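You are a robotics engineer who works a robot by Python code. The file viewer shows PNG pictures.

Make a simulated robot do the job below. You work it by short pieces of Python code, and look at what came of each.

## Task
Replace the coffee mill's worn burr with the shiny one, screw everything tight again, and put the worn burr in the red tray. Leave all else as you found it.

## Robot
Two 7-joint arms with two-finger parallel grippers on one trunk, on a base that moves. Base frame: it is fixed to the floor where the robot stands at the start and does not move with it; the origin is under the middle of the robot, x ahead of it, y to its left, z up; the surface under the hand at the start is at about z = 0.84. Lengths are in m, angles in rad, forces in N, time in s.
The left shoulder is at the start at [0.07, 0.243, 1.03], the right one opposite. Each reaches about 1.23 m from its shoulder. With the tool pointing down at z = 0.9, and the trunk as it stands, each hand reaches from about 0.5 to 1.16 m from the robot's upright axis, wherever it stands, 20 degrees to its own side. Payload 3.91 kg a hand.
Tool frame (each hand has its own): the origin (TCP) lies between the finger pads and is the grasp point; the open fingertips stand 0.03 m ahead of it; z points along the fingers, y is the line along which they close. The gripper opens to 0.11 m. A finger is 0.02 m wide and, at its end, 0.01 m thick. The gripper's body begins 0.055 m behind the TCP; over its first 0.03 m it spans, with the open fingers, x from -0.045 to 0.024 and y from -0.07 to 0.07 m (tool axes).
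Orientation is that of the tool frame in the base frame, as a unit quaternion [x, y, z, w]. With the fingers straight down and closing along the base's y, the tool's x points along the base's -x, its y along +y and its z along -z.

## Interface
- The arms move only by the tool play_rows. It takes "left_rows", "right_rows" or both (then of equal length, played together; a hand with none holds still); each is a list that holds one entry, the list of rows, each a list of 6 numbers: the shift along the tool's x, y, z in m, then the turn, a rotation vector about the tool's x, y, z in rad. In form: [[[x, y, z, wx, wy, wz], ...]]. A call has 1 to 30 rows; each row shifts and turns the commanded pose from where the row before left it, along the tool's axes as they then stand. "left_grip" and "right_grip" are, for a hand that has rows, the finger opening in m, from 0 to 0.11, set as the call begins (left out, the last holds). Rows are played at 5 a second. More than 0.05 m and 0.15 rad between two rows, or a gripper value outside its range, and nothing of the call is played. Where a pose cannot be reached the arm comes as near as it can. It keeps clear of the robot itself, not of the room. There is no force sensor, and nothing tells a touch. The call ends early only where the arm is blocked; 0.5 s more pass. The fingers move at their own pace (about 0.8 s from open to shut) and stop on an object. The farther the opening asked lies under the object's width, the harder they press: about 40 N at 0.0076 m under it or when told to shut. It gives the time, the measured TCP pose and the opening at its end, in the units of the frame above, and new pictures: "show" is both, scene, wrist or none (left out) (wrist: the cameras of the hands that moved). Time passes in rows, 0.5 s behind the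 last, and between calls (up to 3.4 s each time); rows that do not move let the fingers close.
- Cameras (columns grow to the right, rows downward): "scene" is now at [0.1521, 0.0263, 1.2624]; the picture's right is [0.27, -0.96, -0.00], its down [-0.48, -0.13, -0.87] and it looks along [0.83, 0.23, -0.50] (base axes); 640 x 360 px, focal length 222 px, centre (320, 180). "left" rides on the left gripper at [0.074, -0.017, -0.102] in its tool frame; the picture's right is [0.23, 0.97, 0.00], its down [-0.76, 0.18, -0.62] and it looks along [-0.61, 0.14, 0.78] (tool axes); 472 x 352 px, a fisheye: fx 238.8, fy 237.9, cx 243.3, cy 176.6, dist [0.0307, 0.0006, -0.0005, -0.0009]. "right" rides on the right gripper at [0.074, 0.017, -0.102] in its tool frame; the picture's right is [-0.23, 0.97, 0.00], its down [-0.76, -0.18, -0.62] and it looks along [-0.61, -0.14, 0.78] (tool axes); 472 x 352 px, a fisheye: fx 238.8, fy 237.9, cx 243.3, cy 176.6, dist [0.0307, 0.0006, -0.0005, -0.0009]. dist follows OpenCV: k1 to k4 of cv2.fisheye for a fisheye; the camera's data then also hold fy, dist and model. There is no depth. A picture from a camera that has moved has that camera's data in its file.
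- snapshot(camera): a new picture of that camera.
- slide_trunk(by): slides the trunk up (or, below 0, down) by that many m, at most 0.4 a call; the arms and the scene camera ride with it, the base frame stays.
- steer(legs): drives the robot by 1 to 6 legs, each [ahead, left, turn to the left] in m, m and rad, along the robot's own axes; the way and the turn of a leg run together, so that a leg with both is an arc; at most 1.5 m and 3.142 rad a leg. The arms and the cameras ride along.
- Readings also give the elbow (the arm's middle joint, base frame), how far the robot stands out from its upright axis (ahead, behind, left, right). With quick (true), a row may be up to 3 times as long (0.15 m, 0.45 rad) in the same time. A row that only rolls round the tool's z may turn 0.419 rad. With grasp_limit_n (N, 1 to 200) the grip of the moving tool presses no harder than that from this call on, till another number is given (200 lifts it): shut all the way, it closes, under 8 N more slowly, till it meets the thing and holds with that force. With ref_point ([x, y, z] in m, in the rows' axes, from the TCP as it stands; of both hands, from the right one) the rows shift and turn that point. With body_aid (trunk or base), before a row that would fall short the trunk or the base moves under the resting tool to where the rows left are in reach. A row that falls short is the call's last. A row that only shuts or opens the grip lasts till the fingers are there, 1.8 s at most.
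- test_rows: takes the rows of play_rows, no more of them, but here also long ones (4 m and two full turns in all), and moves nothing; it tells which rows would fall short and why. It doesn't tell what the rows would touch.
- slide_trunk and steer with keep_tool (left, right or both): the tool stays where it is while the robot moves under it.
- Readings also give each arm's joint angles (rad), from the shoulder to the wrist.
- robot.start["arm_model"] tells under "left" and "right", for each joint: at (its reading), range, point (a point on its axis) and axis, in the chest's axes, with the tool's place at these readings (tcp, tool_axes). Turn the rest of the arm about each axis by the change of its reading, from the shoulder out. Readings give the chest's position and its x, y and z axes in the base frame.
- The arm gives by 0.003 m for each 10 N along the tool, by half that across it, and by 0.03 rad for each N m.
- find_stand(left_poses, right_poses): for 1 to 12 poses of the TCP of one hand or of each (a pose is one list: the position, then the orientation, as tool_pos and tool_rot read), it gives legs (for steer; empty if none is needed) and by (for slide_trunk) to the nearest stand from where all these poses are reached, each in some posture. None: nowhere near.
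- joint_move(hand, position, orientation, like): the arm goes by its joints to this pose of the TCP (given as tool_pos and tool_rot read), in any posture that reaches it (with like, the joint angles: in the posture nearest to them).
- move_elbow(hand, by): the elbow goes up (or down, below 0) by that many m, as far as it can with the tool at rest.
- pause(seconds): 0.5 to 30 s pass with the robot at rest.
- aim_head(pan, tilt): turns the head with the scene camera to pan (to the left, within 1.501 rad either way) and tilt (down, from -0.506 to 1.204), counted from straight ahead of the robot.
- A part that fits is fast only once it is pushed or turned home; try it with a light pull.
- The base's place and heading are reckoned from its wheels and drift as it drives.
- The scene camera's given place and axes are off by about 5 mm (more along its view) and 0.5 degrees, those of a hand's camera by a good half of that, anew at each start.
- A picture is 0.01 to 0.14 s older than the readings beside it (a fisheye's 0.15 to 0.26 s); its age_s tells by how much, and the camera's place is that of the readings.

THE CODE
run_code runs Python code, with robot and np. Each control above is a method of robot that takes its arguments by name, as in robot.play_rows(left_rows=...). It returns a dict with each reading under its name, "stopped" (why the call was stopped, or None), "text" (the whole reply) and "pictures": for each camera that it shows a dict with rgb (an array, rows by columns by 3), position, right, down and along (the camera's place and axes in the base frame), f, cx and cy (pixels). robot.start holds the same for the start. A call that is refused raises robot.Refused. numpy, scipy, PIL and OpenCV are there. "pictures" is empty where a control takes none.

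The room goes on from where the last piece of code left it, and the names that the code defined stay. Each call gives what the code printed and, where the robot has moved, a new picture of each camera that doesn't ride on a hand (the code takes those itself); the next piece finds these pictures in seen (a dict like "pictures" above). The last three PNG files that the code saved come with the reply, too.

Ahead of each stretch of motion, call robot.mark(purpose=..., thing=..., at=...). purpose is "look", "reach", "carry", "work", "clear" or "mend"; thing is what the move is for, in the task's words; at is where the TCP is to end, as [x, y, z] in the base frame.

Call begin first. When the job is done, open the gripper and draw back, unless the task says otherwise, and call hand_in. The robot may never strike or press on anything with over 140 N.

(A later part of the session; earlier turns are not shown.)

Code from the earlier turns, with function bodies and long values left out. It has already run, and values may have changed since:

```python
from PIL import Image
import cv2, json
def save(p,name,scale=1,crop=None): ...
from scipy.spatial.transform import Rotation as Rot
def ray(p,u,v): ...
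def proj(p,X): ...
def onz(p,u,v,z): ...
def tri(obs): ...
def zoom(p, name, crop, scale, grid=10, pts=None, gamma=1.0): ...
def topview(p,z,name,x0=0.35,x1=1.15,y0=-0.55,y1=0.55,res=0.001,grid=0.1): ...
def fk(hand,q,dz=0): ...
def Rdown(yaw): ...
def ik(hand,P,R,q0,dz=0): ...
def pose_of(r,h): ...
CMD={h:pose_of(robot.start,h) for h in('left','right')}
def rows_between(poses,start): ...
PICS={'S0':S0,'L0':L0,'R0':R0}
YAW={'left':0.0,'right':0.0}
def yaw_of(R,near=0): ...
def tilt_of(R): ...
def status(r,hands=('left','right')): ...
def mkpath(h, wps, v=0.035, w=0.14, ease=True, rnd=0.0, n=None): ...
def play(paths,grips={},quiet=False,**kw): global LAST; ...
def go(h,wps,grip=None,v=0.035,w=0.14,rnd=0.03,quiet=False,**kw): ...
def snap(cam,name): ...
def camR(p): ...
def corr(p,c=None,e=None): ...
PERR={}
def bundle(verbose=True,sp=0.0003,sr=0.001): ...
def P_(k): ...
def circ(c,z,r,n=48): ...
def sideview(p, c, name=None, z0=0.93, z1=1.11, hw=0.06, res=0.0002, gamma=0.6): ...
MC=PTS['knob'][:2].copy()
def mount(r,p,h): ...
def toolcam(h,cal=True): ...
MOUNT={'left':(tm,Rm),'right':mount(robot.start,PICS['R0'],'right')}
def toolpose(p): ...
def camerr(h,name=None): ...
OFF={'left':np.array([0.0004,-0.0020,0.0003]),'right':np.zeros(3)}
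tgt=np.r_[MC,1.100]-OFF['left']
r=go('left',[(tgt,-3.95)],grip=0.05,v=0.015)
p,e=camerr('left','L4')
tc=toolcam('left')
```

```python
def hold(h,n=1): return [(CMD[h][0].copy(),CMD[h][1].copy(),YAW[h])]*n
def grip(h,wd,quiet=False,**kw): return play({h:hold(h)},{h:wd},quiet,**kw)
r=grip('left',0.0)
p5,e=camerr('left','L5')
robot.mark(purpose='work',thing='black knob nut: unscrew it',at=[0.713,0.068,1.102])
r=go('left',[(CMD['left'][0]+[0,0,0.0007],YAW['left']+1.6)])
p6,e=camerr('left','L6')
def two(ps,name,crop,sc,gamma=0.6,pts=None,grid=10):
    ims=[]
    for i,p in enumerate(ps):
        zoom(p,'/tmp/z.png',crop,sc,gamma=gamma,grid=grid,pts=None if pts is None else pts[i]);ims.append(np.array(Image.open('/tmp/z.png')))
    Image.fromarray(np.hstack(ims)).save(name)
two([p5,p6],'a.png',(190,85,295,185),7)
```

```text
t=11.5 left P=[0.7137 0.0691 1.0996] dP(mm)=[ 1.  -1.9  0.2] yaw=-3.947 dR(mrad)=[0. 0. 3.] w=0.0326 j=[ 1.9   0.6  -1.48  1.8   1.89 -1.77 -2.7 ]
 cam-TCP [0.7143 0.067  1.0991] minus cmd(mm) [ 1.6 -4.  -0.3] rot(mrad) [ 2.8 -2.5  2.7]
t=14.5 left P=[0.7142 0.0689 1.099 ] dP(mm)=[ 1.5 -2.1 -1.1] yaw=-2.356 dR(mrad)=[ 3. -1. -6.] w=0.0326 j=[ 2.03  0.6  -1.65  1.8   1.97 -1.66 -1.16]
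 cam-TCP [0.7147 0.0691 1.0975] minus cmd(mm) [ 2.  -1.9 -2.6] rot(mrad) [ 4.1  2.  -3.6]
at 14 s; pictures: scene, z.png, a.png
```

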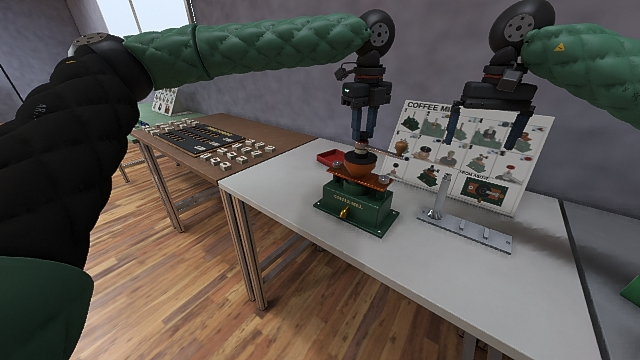

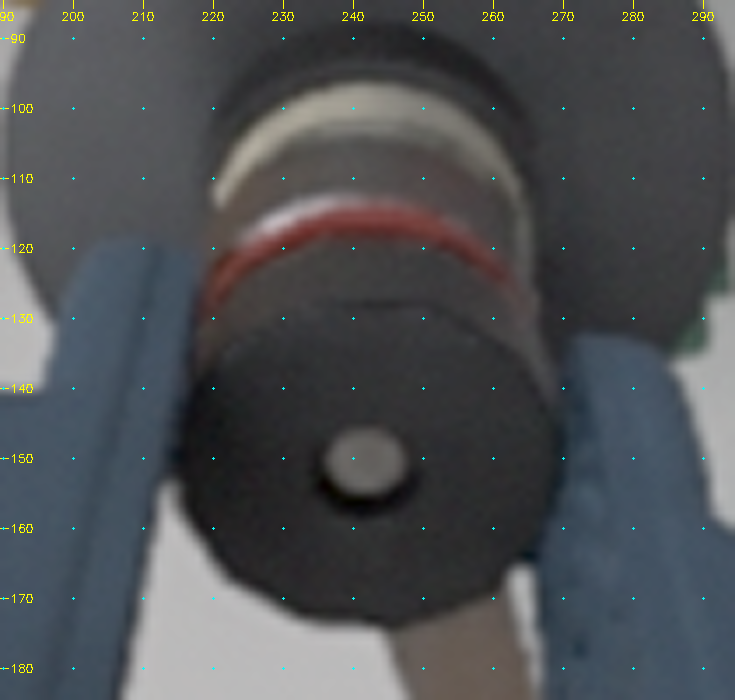

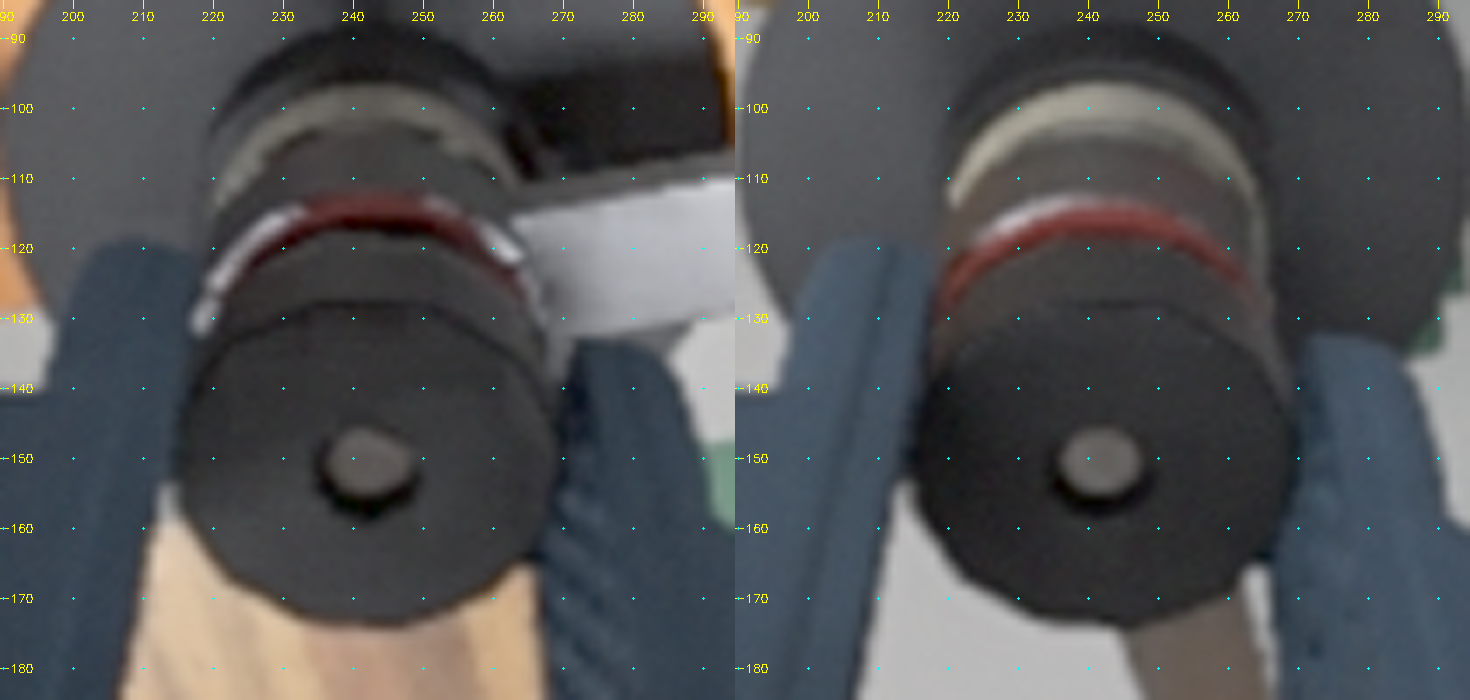

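```python
def zim(p,crop,scale,grid=10,pts=None,gamma=1.0):
    x0,y0,x1,y1=crop
    im=np.array(p['rgb'])[y0:y1,x0:x1].astype(np.float32)
    im=(255*(im/255)**gamma).astype(np.uint8)
    im=np.ascontiguousarray(cv2.resize(im,None,fx=scale,fy=scale,interpolation=cv2.INTER_CUBIC))
    f=lambda u,v:(int(round((u-x0+.5)*scale-.5)),int(round((v-y0+.5)*scale-.5)))
    if grid:
        us=range((x0+grid-1)//grid*grid,x1,grid);vs=range((y0+grid-1)//grid*grid,y1,grid)
        for u in us: cv2.putText(im,str(u),(f(u,y0)[0]-12,12),0,0.38,(255,255,0),1)
        for v in vs: cv2.putText(im,str(v),(2,f(x0,v)[1]+4),0,0.38,(255,255,0),1)
        for u in us:
            for v in vs: cv2.circle(im,f(u,v),1,(0,255,255),-1)
    if pts is not None:
        for u,v in proj(p,np.array(pts)): cv2.circle(im,f(u,v),1,(255,0,255),-1)
    return im
def two(ps,name,crop,sc,gamma=0.6,pts=None,grid=10):
    Image.fromarray(np.hstack([zim(p,crop,sc,gamma=gamma,grid=grid,pts=None if pts is None else pts[i]) for i,p in enumerate(ps)])).save(name)
r=go('left',[(CMD['left'][0]+[0,0,0.0016],1.60)])
p7,e=camerr('left','L7')
two([p5,p7],'a.png',(190,85,295,185),7)
s7=snap('scene','S7');two([PICS['S3'],s7],'b.png',(335,110,395,170),11)
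save(p7,'c.png',2.5)
```

```text
t=20.8 left P=[0.7136 0.0689 1.1011] dP(mm)=[ 0.9 -2.1 -0.6] yaw=1.602 dR(mrad)=[-1. -1.  2.] w=0.0326 j=[ 2.45  0.47 -2.2   1.8   2.29 -1.32  2.58]
 cam-TCP [0.7132 0.0667 1.0992] minus cmd(mm) [ 0.5 -4.3 -2.5] rot(mrad) [ 0.9 -4.3  1.8]
at 21 s; pictures: scene, a.png, b.png, c.png
```

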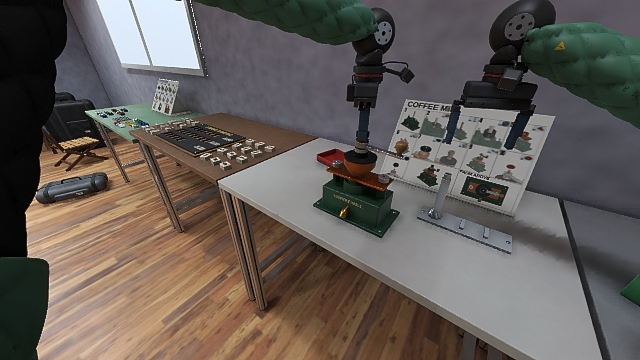

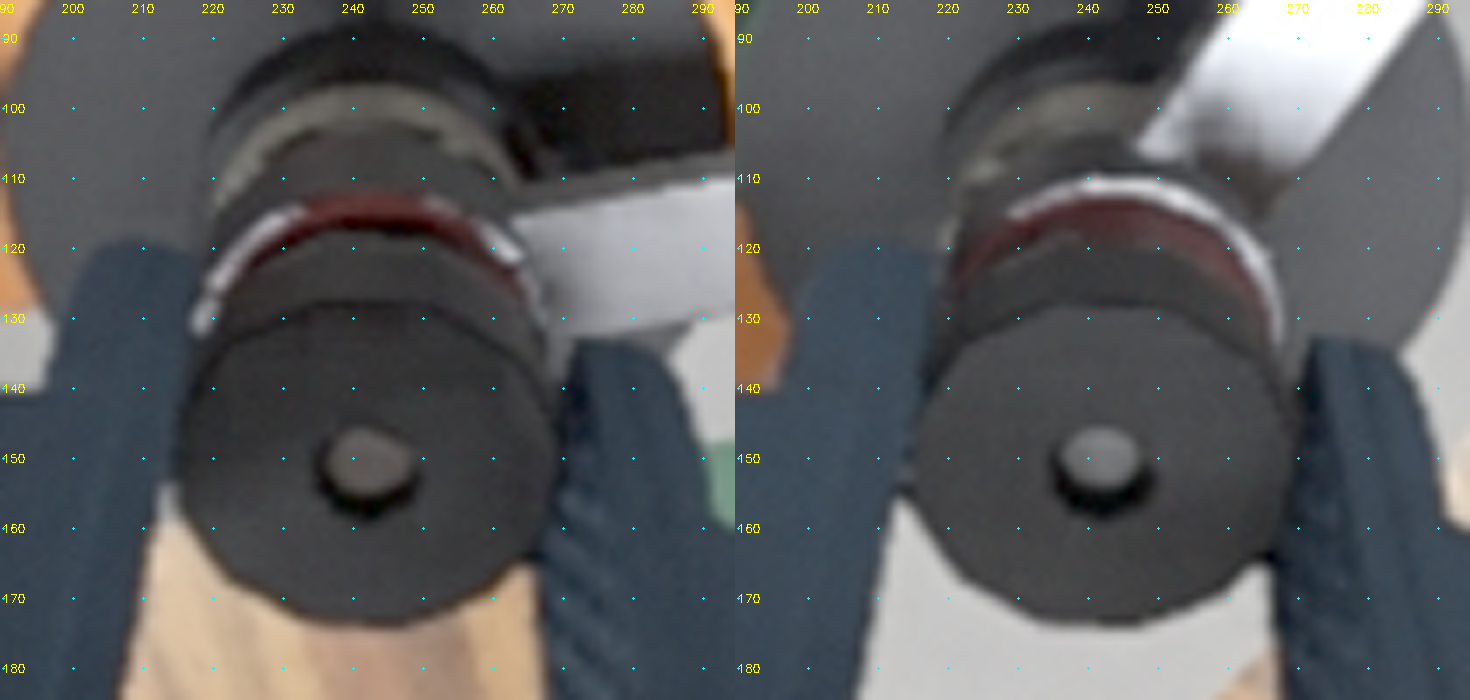

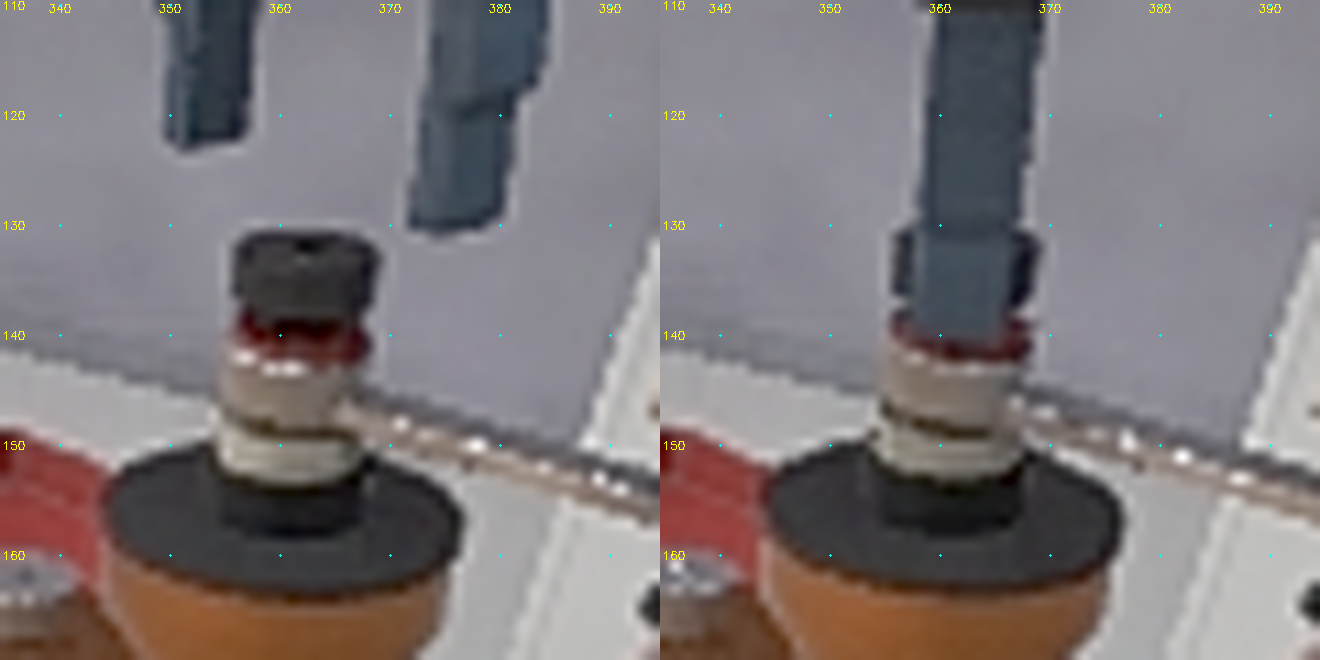

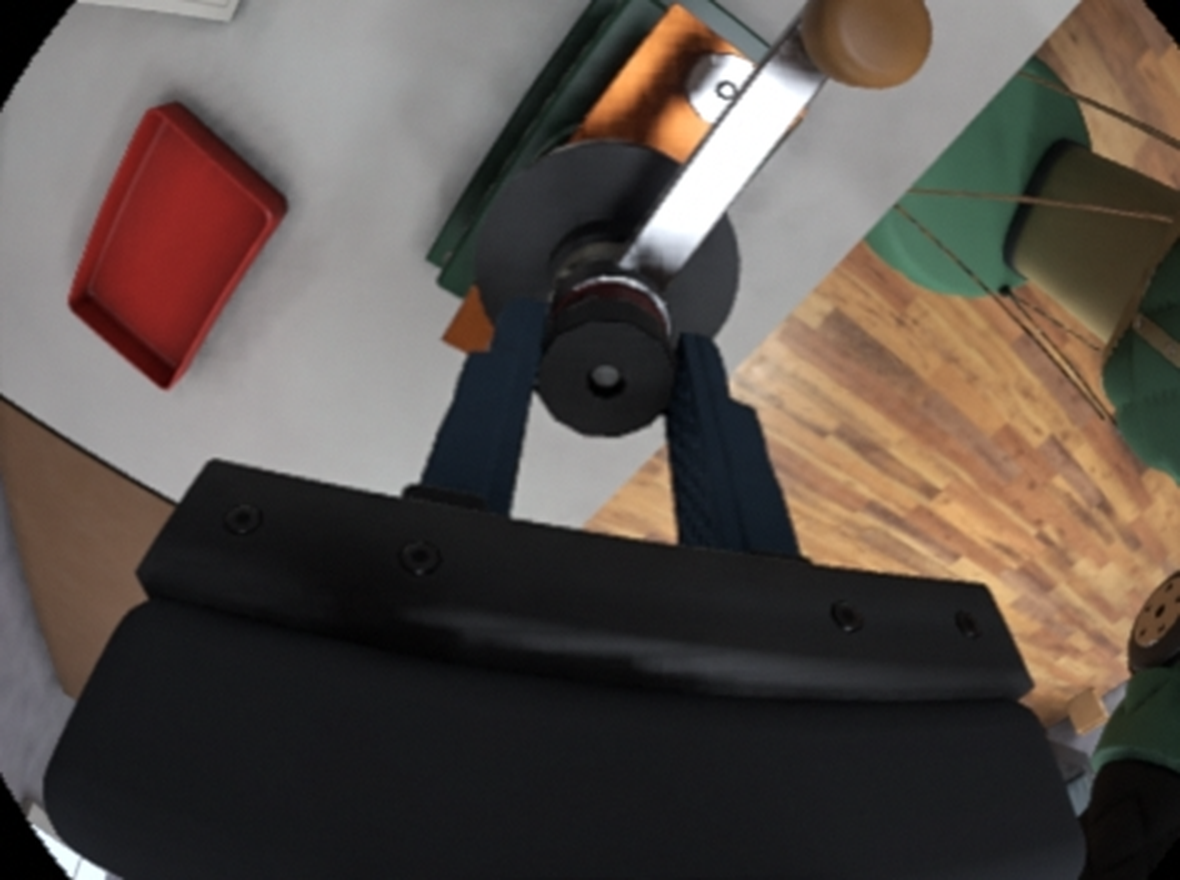

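```python
c=onz(tc,242,151.5,0.0175)
print(c,[ (round(float(np.degrees(np.arctan2(*(onz(tc,*uv,0.0175)-c)[[1,0]]))%30),1),round(float(np.linalg.norm(onz(tc,*uv,0.0175)-c)),4)) for uv in((233.5,173.7),(247.5,174),(222,167.3),(261,167.5),(248,128),(234,128.3))])
def rollpath(h,dyaw,dz0=0.0,pre=2,wmax=0.40,P=None):
    P0,R0_=CMD[h];y=YAW[h];path=hold(h,pre)
    P1=P0+[0,0,dz0] if P is None else np.array(P)
    if np.linalg.norm(P1-P0)>1e-6:path.append((P1,R0_,y))
    n=int(np.ceil(abs(dyaw)/wmax+1.3));wt=np.ones(n)
    if n>=4:wt[0]=wt[-1]=0.5;wt[1]=wt[-2]=0.85
    for a in np.cumsum(wt)/wt.sum()*dyaw:
        path.append((P1,R0_@Rot.from_euler('z',-a).as_matrix(),y+a))
    return path
print(Rot.from_matrix(CMD['left'][1]@Rdown(YAW['left']).T).as_rotvec())
KN0=CMD['left'][0]-[0,0,0.0023]   # commanded position of the first grip
TURN={'knob':5.55}
r=play({'left':rollpath('left',-5.236,P=KN0+[0,0,0.0011])},{'left':0.044})
p8,e=camerr('left','L8')
r=play({'left':rollpath('left',5.236,dz0=0.003)},{'left':0.0});TURN['knob']+=5.236
p9,e=camerr('left','L9')
two([p8,p9],'a.png',(190,85,295,185),7)
```

```text
[-0.0007 -0.0001  0.0175] [(4.8, 0.0176), (5.2, 0.0173), (3.7, 0.0172), (1.6, 0.0167), (28.9, 0.0161), (0.7, 0.0161)]
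[0. 0. 0.]
t=25.0 left P=[0.7139 0.0689 1.1021] dP(mm)=[ 1.2 -2.1  1.6] yaw=-3.639 dR(mrad)=[ 4.  1. -3.] w=0.0437 j=[ 1.9   0.6  -1.47  1.79  1.89 -1.78 -2.4 ]
 cam-TCP [0.7138 0.0685 1.1016] minus cmd(mm) [ 1.1 -2.5  1.1] rot(mrad) [ 5.5 -0.4 -1.5]
t=29.2 left P=[0.714  0.0701 1.1033] dP(mm)=[ 1.3 -0.9 -0.2] yaw=1.599 dR(mrad)=[ 4. -1. -1.] w=0.0327 j=[ 2.44  0.48 -2.19  1.79  2.28 -1.33  2.59]
 cam-TCP [0.7131 0.0682 1.1035] minus cmd(mm) [ 0.4 -2.8  0. ] rot(mrad) [ 2.3 -2.7  1. ]
at 29 s; pictures: scene, a.png
```

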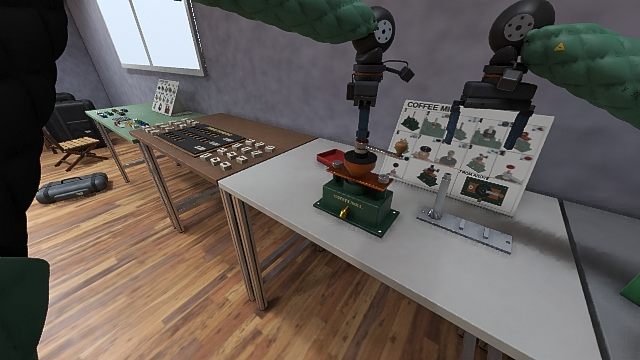

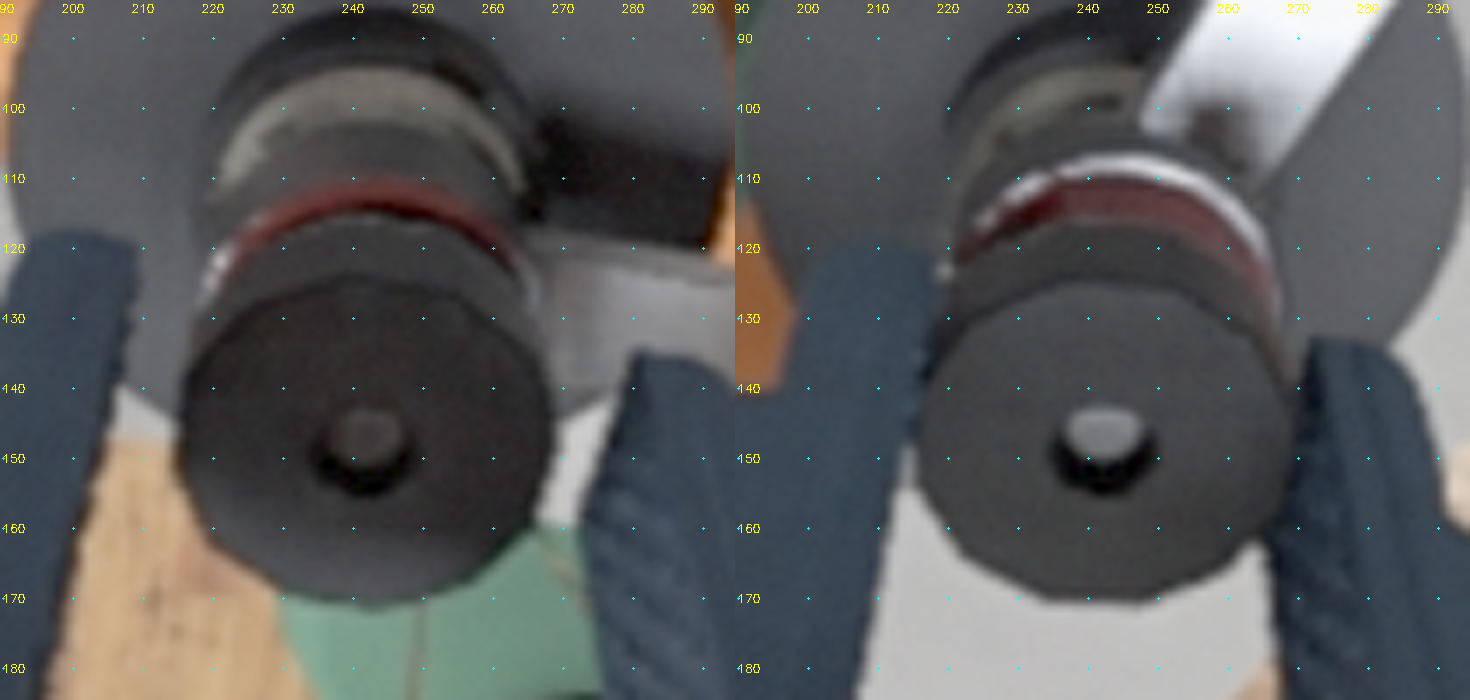

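```python
r=play({'left':rollpath('left',-5.236,P=KN0+[0,0,0.0015])},{'left':0.044})
p10,e=camerr('left','L10')
r=play({'left':rollpath('left',5.236,dz0=0.0045)},{'left':0.0});TURN['knob']+=5.236
p11,e=camerr('left','L11')
two([p10,p11],'a.png',(190,85,295,185),7)
s=snap('scene','S11');two([PICS['S7'],s],'b.png',(335,110,395,170),11)
```

```text
t=33.7 left P=[0.7138 0.0685 1.1032] dP(mm)=[ 1.1 -2.5  2.3] yaw=-3.639 dR(mrad)=[ 2. -0. -3.] w=0.0436 j=[ 1.9   0.6  -1.47  1.79  1.89 -1.78 -2.4 ]
 cam-TCP [0.7147 0.0676 1.1036] minus cmd(mm) [ 2.  -3.4  2.7] rot(mrad) [ 2.8  0.1 -3.3]
t=38.0 left P=[0.7137 0.0699 1.1042] dP(mm)=[ 1.  -1.1 -1.2] yaw=1.605 dR(mrad)=[ 3. -3.  5.] w=0.0328 j=[ 2.44  0.48 -2.19  1.8   2.28 -1.33  2.59]
 cam-TCP [0.7124 0.0668 1.1028] minus cmd(mm) [-0.3 -4.2 -2.6] rot(mrad) [ 2.1 -4.7  5.1]
at 38 s; pictures: scene, a.png, b.png
```

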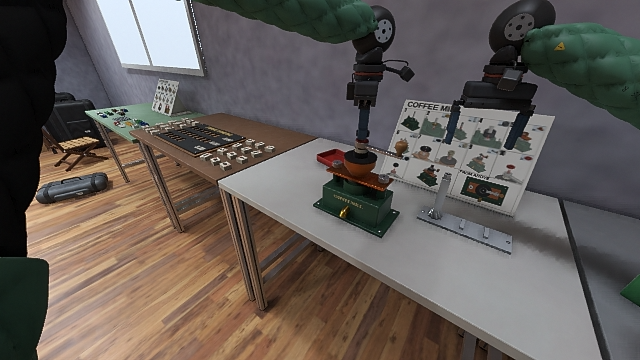

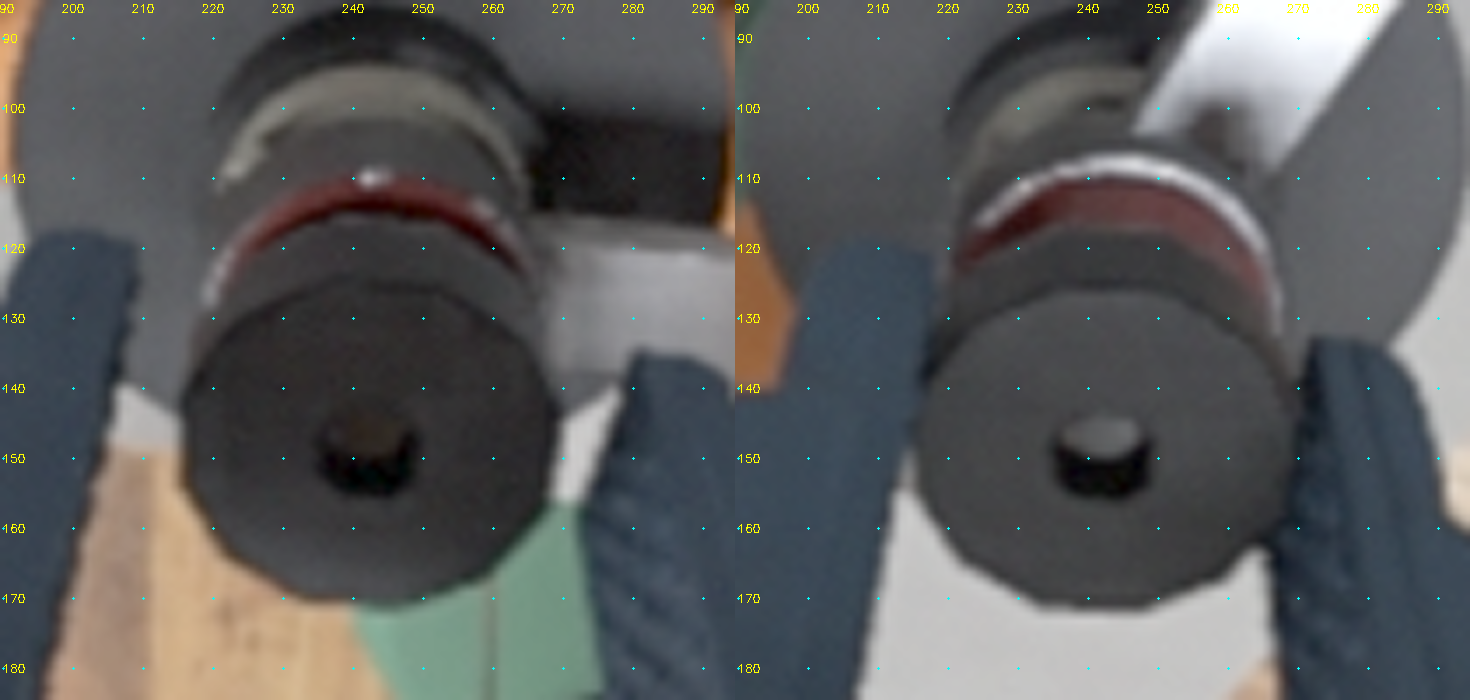

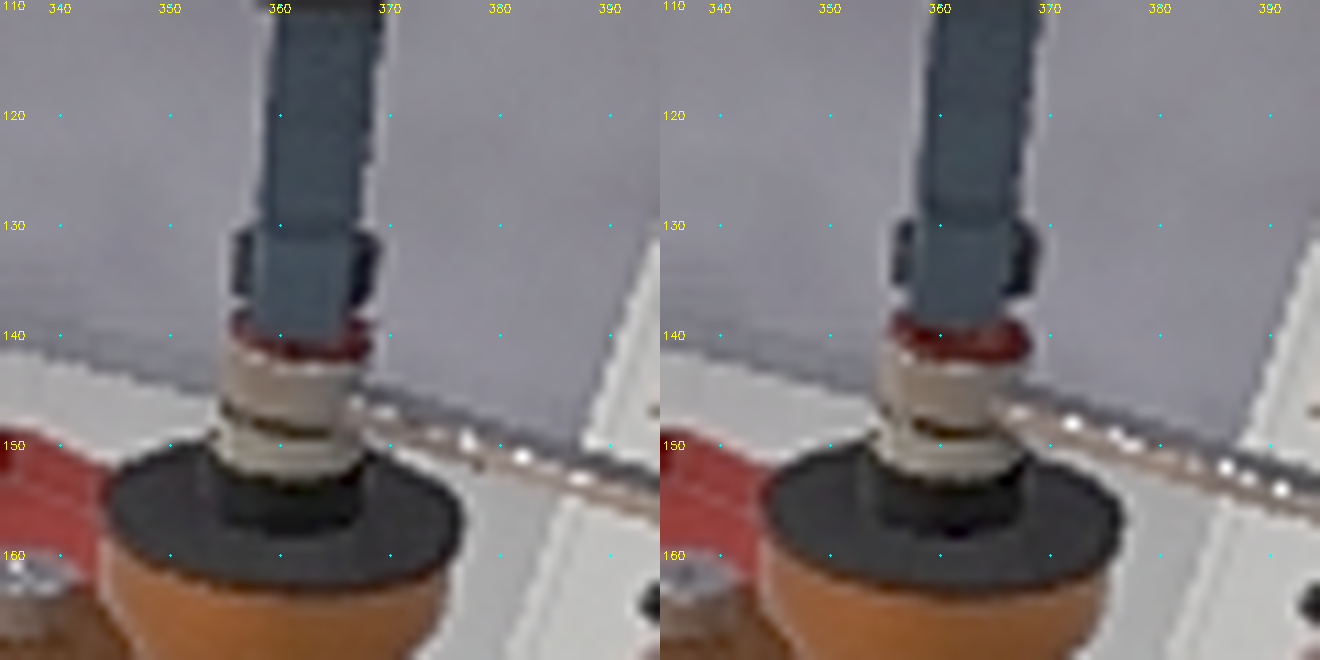

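```python
r=play({'left':rollpath('left',-5.236,P=KN0+[0,0,0.0025])},{'left':0.044})
p10,e=camerr('left','L12')
r=play({'left':rollpath('left',5.236,dz0=0.0045)},{'left':0.0});TURN['knob']+=5.236
p11,e=camerr('left','L13')
two([p10,p11],'a.png',(190,85,295,185),7)
s=snap('scene','S13');two([PICS['S11'],s],'b.png',(335,110,395,170),11)
```

```text
t=43.0 left P=[0.7134 0.0691 1.1046] dP(mm)=[ 0.7 -1.9  2.7] yaw=-3.641 dR(mrad)=[ 2. -0. -5.] w=0.0438 j=[ 1.9   0.6  -1.46  1.79  1.89 -1.79 -2.4 ]
 cam-TCP [0.7126 0.0676 1.1027] minus cmd(mm) [-0.  -3.5  0.8] rot(mrad) [ 3.1 -0.6 -2.6]
t=47.6 left P=[0.7136 0.0689 1.1044] dP(mm)=[ 0.9 -2.1 -2. ] yaw=1.596 dR(mrad)=[ 3. -6. -4.] w=0.0326 j=[ 2.44  0.48 -2.18  1.8   2.28 -1.33  2.59]
 cam-TCP [0.7112 0.0686 1.1048] minus cmd(mm) [-1.4 -2.4 -1.7] rot(mrad) [ 3.2 -4.9  0.6]
at 48 s; pictures: scene, a.png, b.png
```

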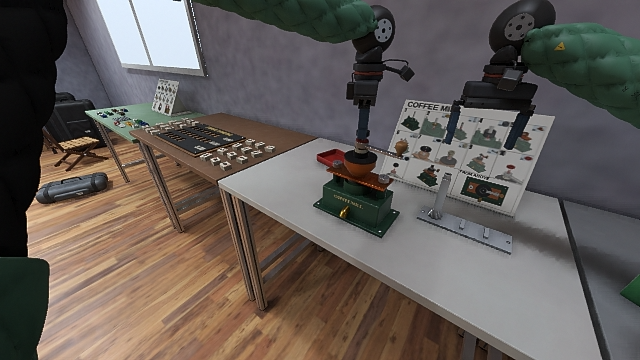

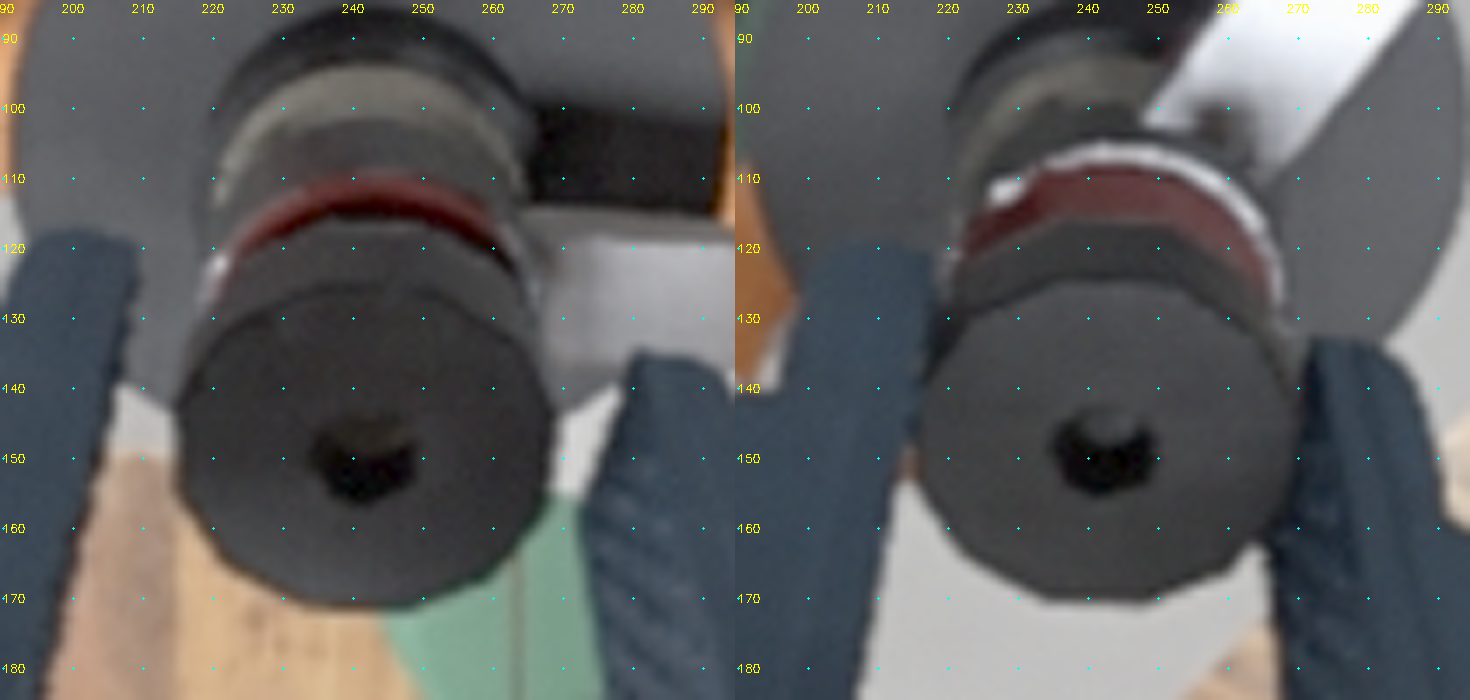

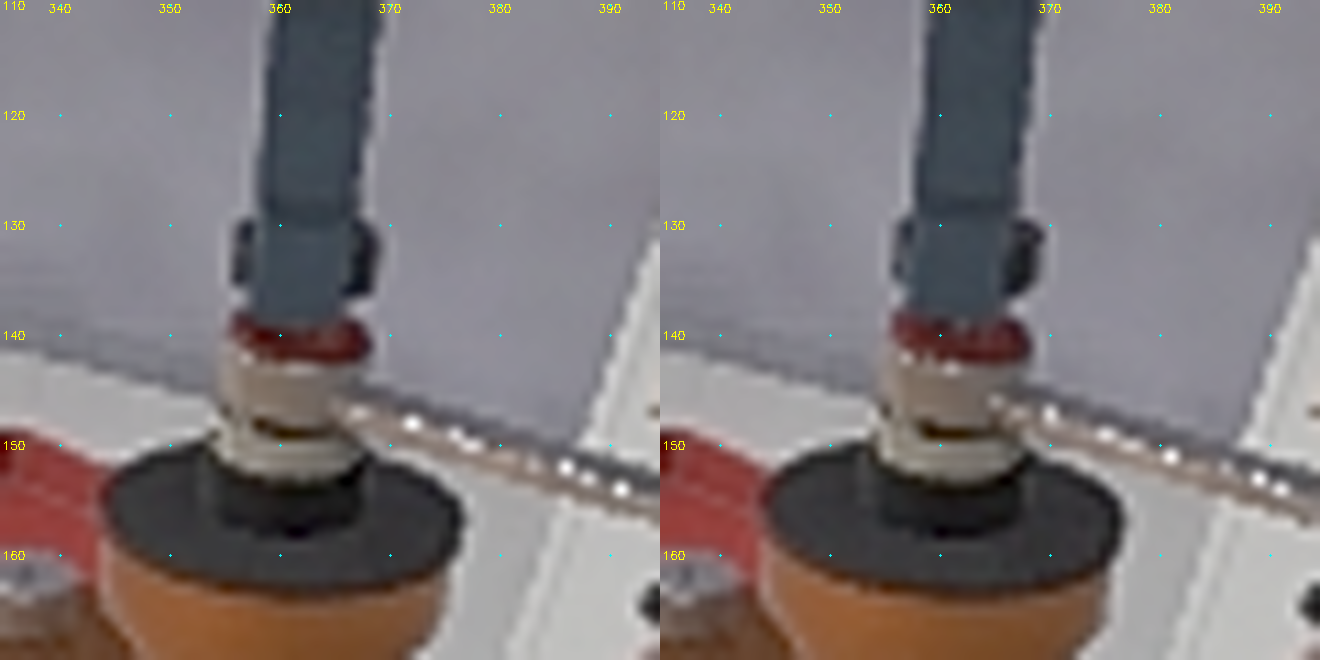

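```python
def knobstroke(z,tag):
    r=play({'left':rollpath('left',-5.236,P=KN0+[0,0,z])},{'left':0.044})
    pa,e=camerr('left','L%da'%tag)
    r=play({'left':rollpath('left',5.236,dz0=0.005)},{'left':0.0});TURN['knob']+=5.236
    pb,e=camerr('left','L%db'%tag)
    two([pa,pb],'a.png',(190,85,295,185),7)
    s=snap('scene','S%d'%tag);two([PICS['S13'],s],'b.png',(335,110,395,170),11)
knobstroke(0.0035,14)
```

```text
t=52.1 left P=[0.7133 0.0699 1.1054] dP(mm)=[ 0.6 -1.1  2.5] yaw=-3.643 dR(mrad)=[ 2. -0. -7.] w=0.0437 j=[ 1.89  0.6  -1.46  1.79  1.89 -1.79 -2.4 ]
 cam-TCP [0.7119 0.068  1.1044] minus cmd(mm) [-0.8 -3.1  1.5] rot(mrad) [ 4.8 -3.3 -5.7]
t=56.3 left P=[0.7133 0.0695 1.1096] dP(mm)=[ 0.6 -1.5  1.7] yaw=1.602 dR(mrad)=[ 3. -8.  2.] w=0.0327 j=[ 2.45  0.48 -2.18  1.79  2.29 -1.33  2.58]
 cam-TCP [0.7125 0.0681 1.1098] minus cmd(mm) [-0.2 -3.   1.9] rot(mrad) [  2.1 -10.9  -0.8]
at 56 s; pictures: scene, a.png, b.png
```

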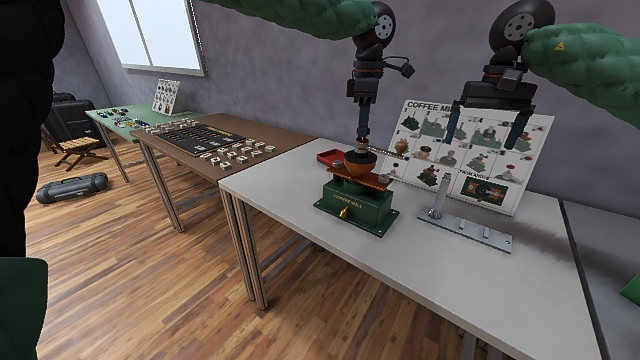

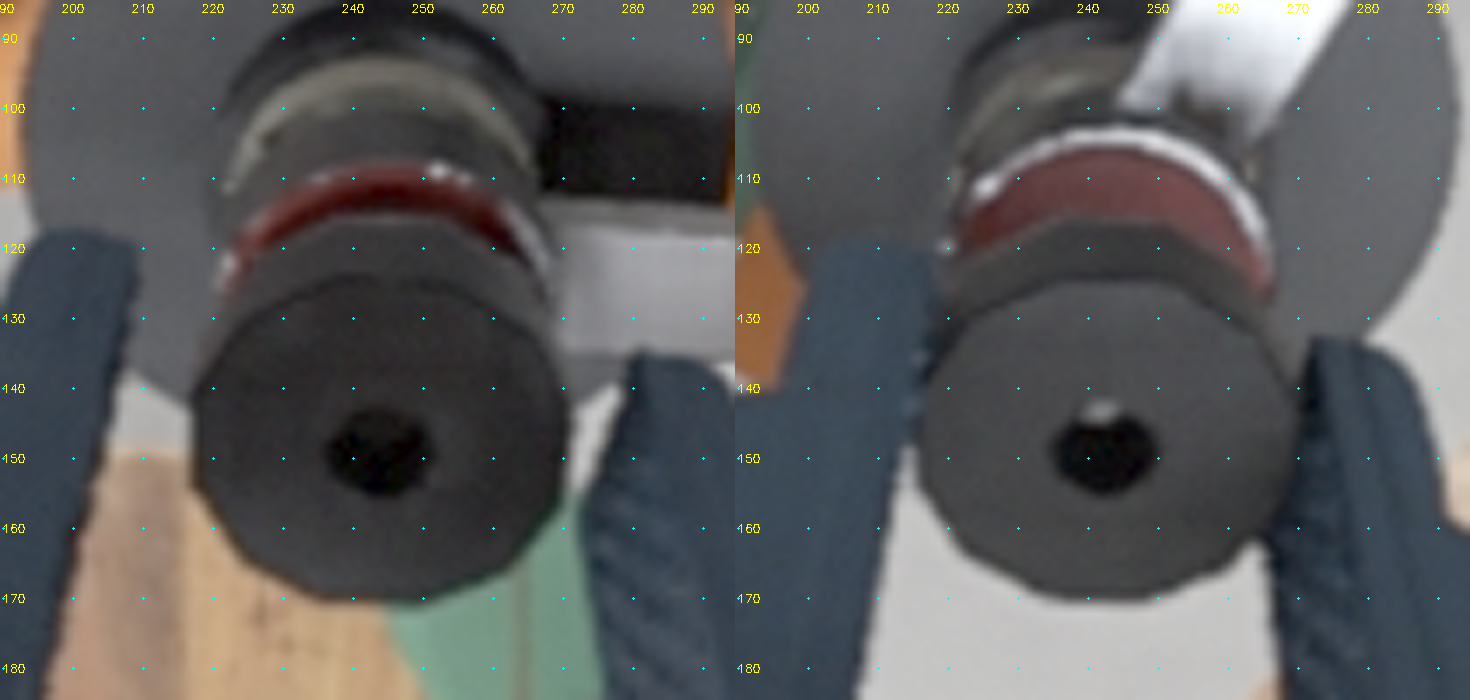

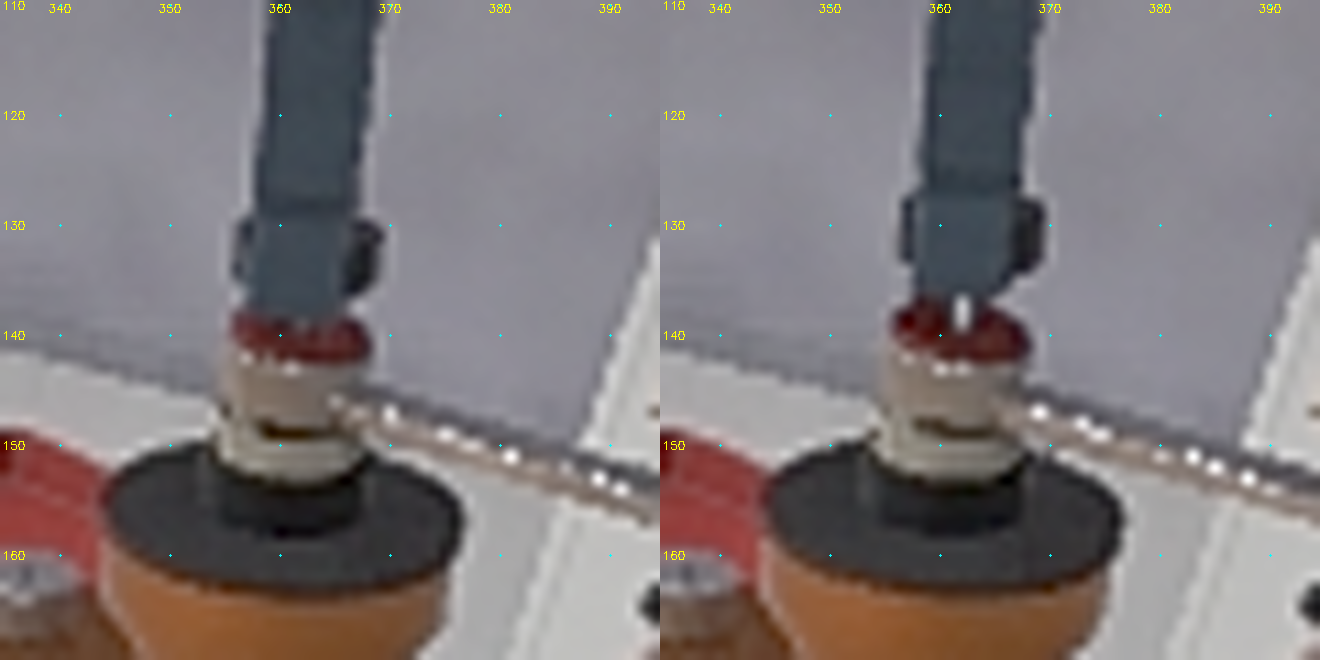

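```python
yaw0=-0.391;U=np.array([-np.sin(yaw0),np.cos(yaw0),0]);V=np.array([np.cos(yaw0),np.sin(yaw0),0]);Z=np.array([0,0,1.])
def M(a,b,z): return np.r_[MC,z]+a*U+b*V
def toM(X): d=np.array(X)-np.r_[MC,0];return np.array([d@U,d@V,d[2]])
OFF['left']=np.array([0.0007,-0.0025,0.0008])
SPOT={'knob':(0.20,-0.085),'washer':(0.275,-0.085),'spacer':(0.35,-0.085)}
T=M(*SPOT['knob'],0.878);print(T)
robot.mark(purpose='carry',thing='black knob nut: lay it on the table',at=T.tolist())
o=OFF['left'];c=CMD['left'][0]
r=go('left',[(c+[0,0,0.03],1.55)],v=0.015)
p,e=camerr('left','L15');save(p,'a.png',2.5)
r=go('left',[(M(0.14,-0.05,1.135)-o,0.6),(T+[0,0,0.08]-o,yaw0),(T+[0,0,0.02]-o,yaw0)],rnd=0.08,v=0.04)
p,e=camerr('left','L16');save(p,'b.png',2.5)
s=snap('scene','S16');zoom(s,'c.png',(260,110,420,245),7)
```

```text
[0.7108 0.2853 0.878 ]
t=57.5 left P=[0.7133 0.0696 1.14  ] dP(mm)=[ 0.6 -1.4  2.1] yaw=1.548 dR(mrad)=[ 1.  1. -2.] w=0.0327 j=[ 2.46  0.48 -2.16  1.76  2.31 -1.39  2.52]
 cam-TCP [0.7113 0.068  1.1394] minus cmd(mm) [-1.4 -3.   1.5] rot(mrad) [ 2.2 -1.1 -1.2]
t=62.0 left P=[0.7107 0.2863 0.8996] dP(mm)=[ 0.6 -1.5  2.4] yaw=-0.390 dR(mrad)=[0. 2. 1.] w=0.0327 j=[ 2.09  0.94 -2.1   1.98  1.81 -1.36  0.55]
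 cam-TCP [0.7102 0.2854 0.899 ] minus cmd(mm) [ 0.  -2.4  1.8] rot(mrad) [-1.2 -1.   0.2]
at 62 s; pictures: scene, a.png, b.png, c.png
```

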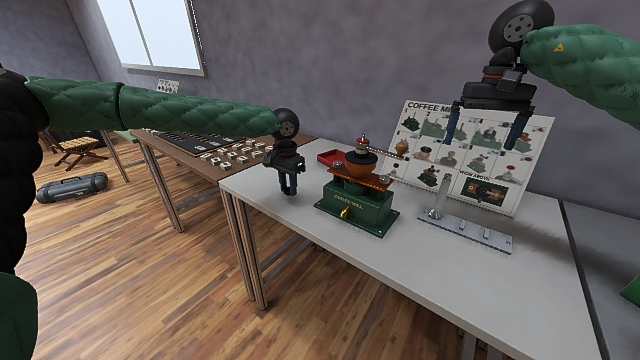

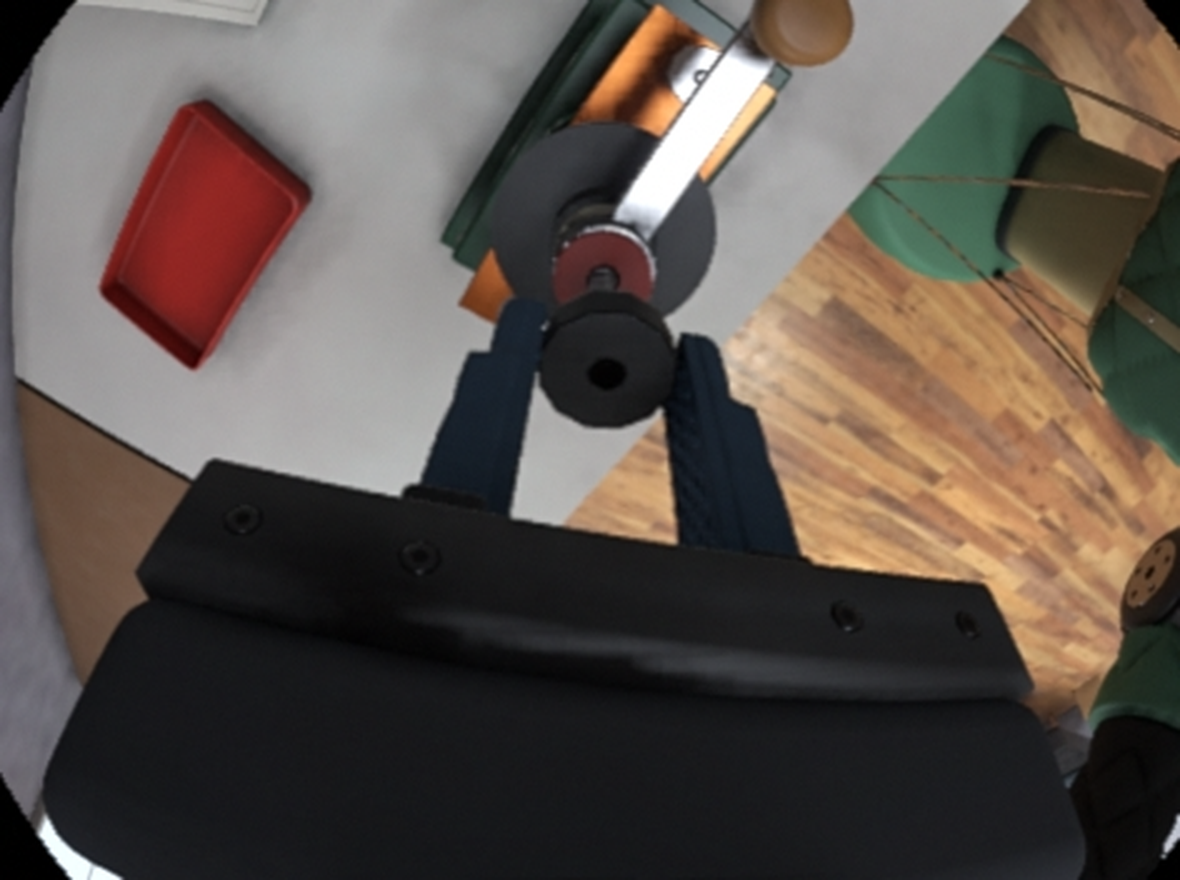

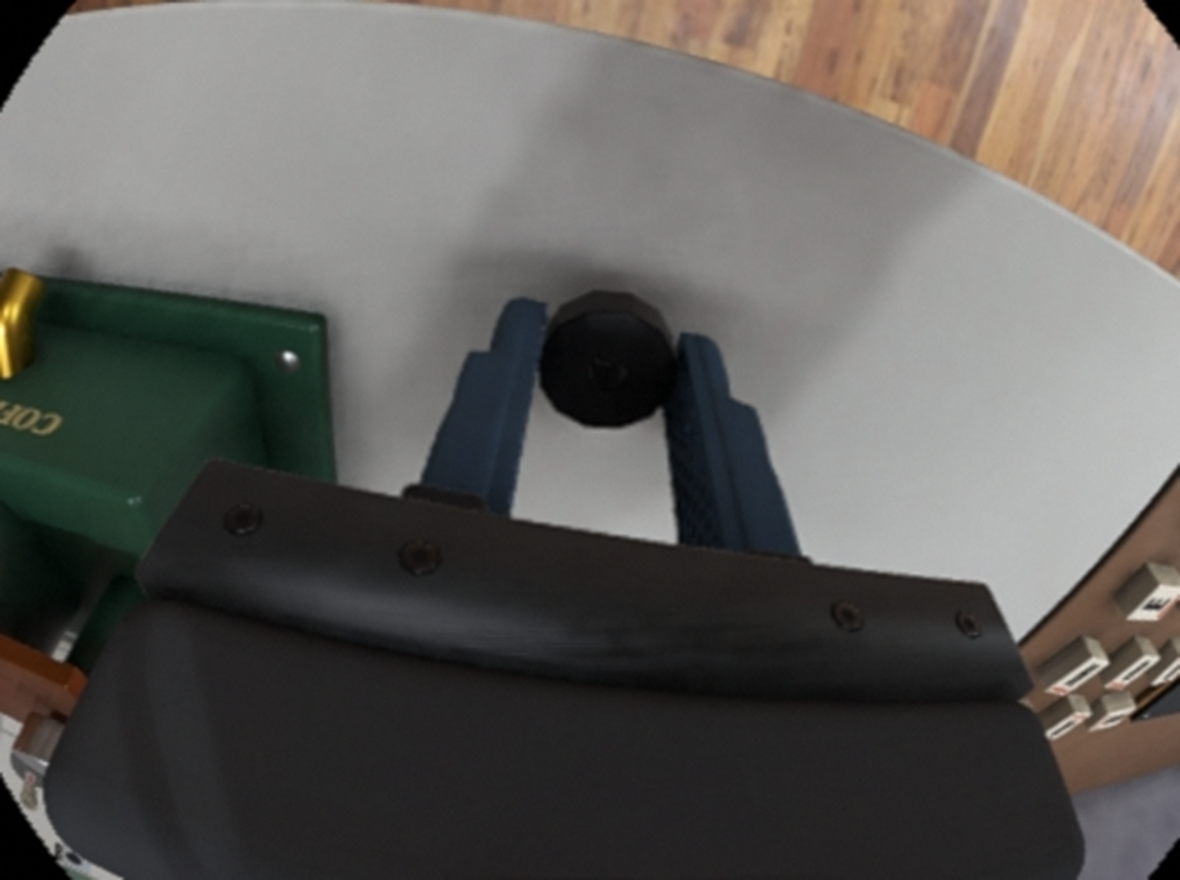

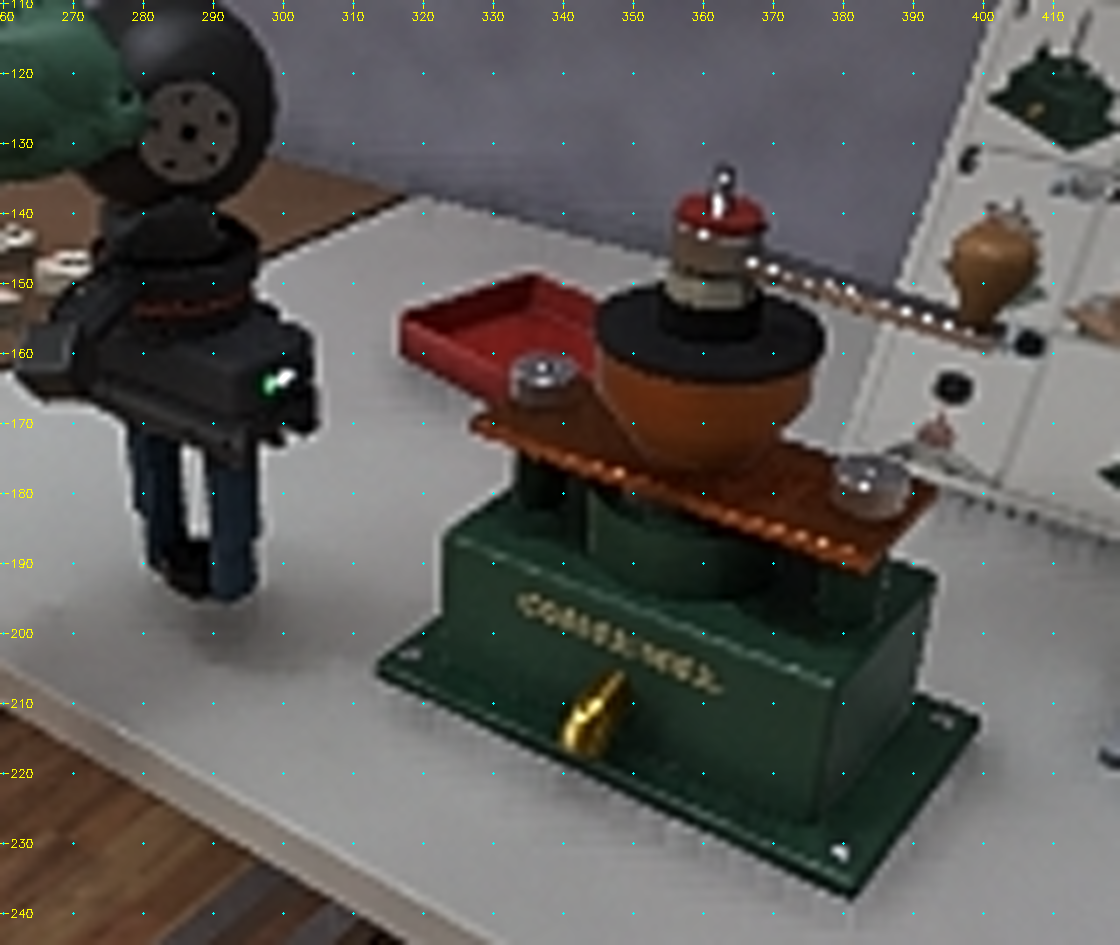

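```python
OFF['left']=np.array([0.0004,-0.002,0.0018]);o=OFF['left']
r=go('left',[(M(*SPOT['knob'],0.877)-o,yaw0)],v=0.01)
p,e=camerr('left','L17')
r=grip('left',0.05)
q,e=camerr('left','L18')
two([PICS['L16'],p,q],'a.png',(200,100,285,185),6,gamma=0.5)
PLACED={'knob':(CMD['left'][0].copy(),YAW['left'])}
```

```text
t=63.2 left P=[0.7113 0.2859 0.8783] dP(mm)=[ 0.9 -1.4  3.1] yaw=-0.390 dR(mrad)=[0. 0. 1.] w=0.0327 j=[ 2.07  0.93 -2.12  1.98  1.78 -1.34  0.55]
 cam-TCP [0.7107 0.2873 0.8775] minus cmd(mm) [ 0.3 -0.   2.3] rot(mrad) [-2.8  0.5  2.2]
t=63.8 left P=[0.7116 0.286  0.8781] dP(mm)=[ 1.2 -1.3  2.9] yaw=-0.390 dR(mrad)=[-2.  2.  1.] w=0.0494 j=[ 2.07  0.93 -2.12  1.98  1.78 -1.34  0.55]
 cam-TCP [0.711  0.2874 0.8774] minus cmd(mm) [0.6 0.1 2.2] rot(mrad) [-3.6  1.4  2.2]
at 64 s; pictures: scene, a.png
```

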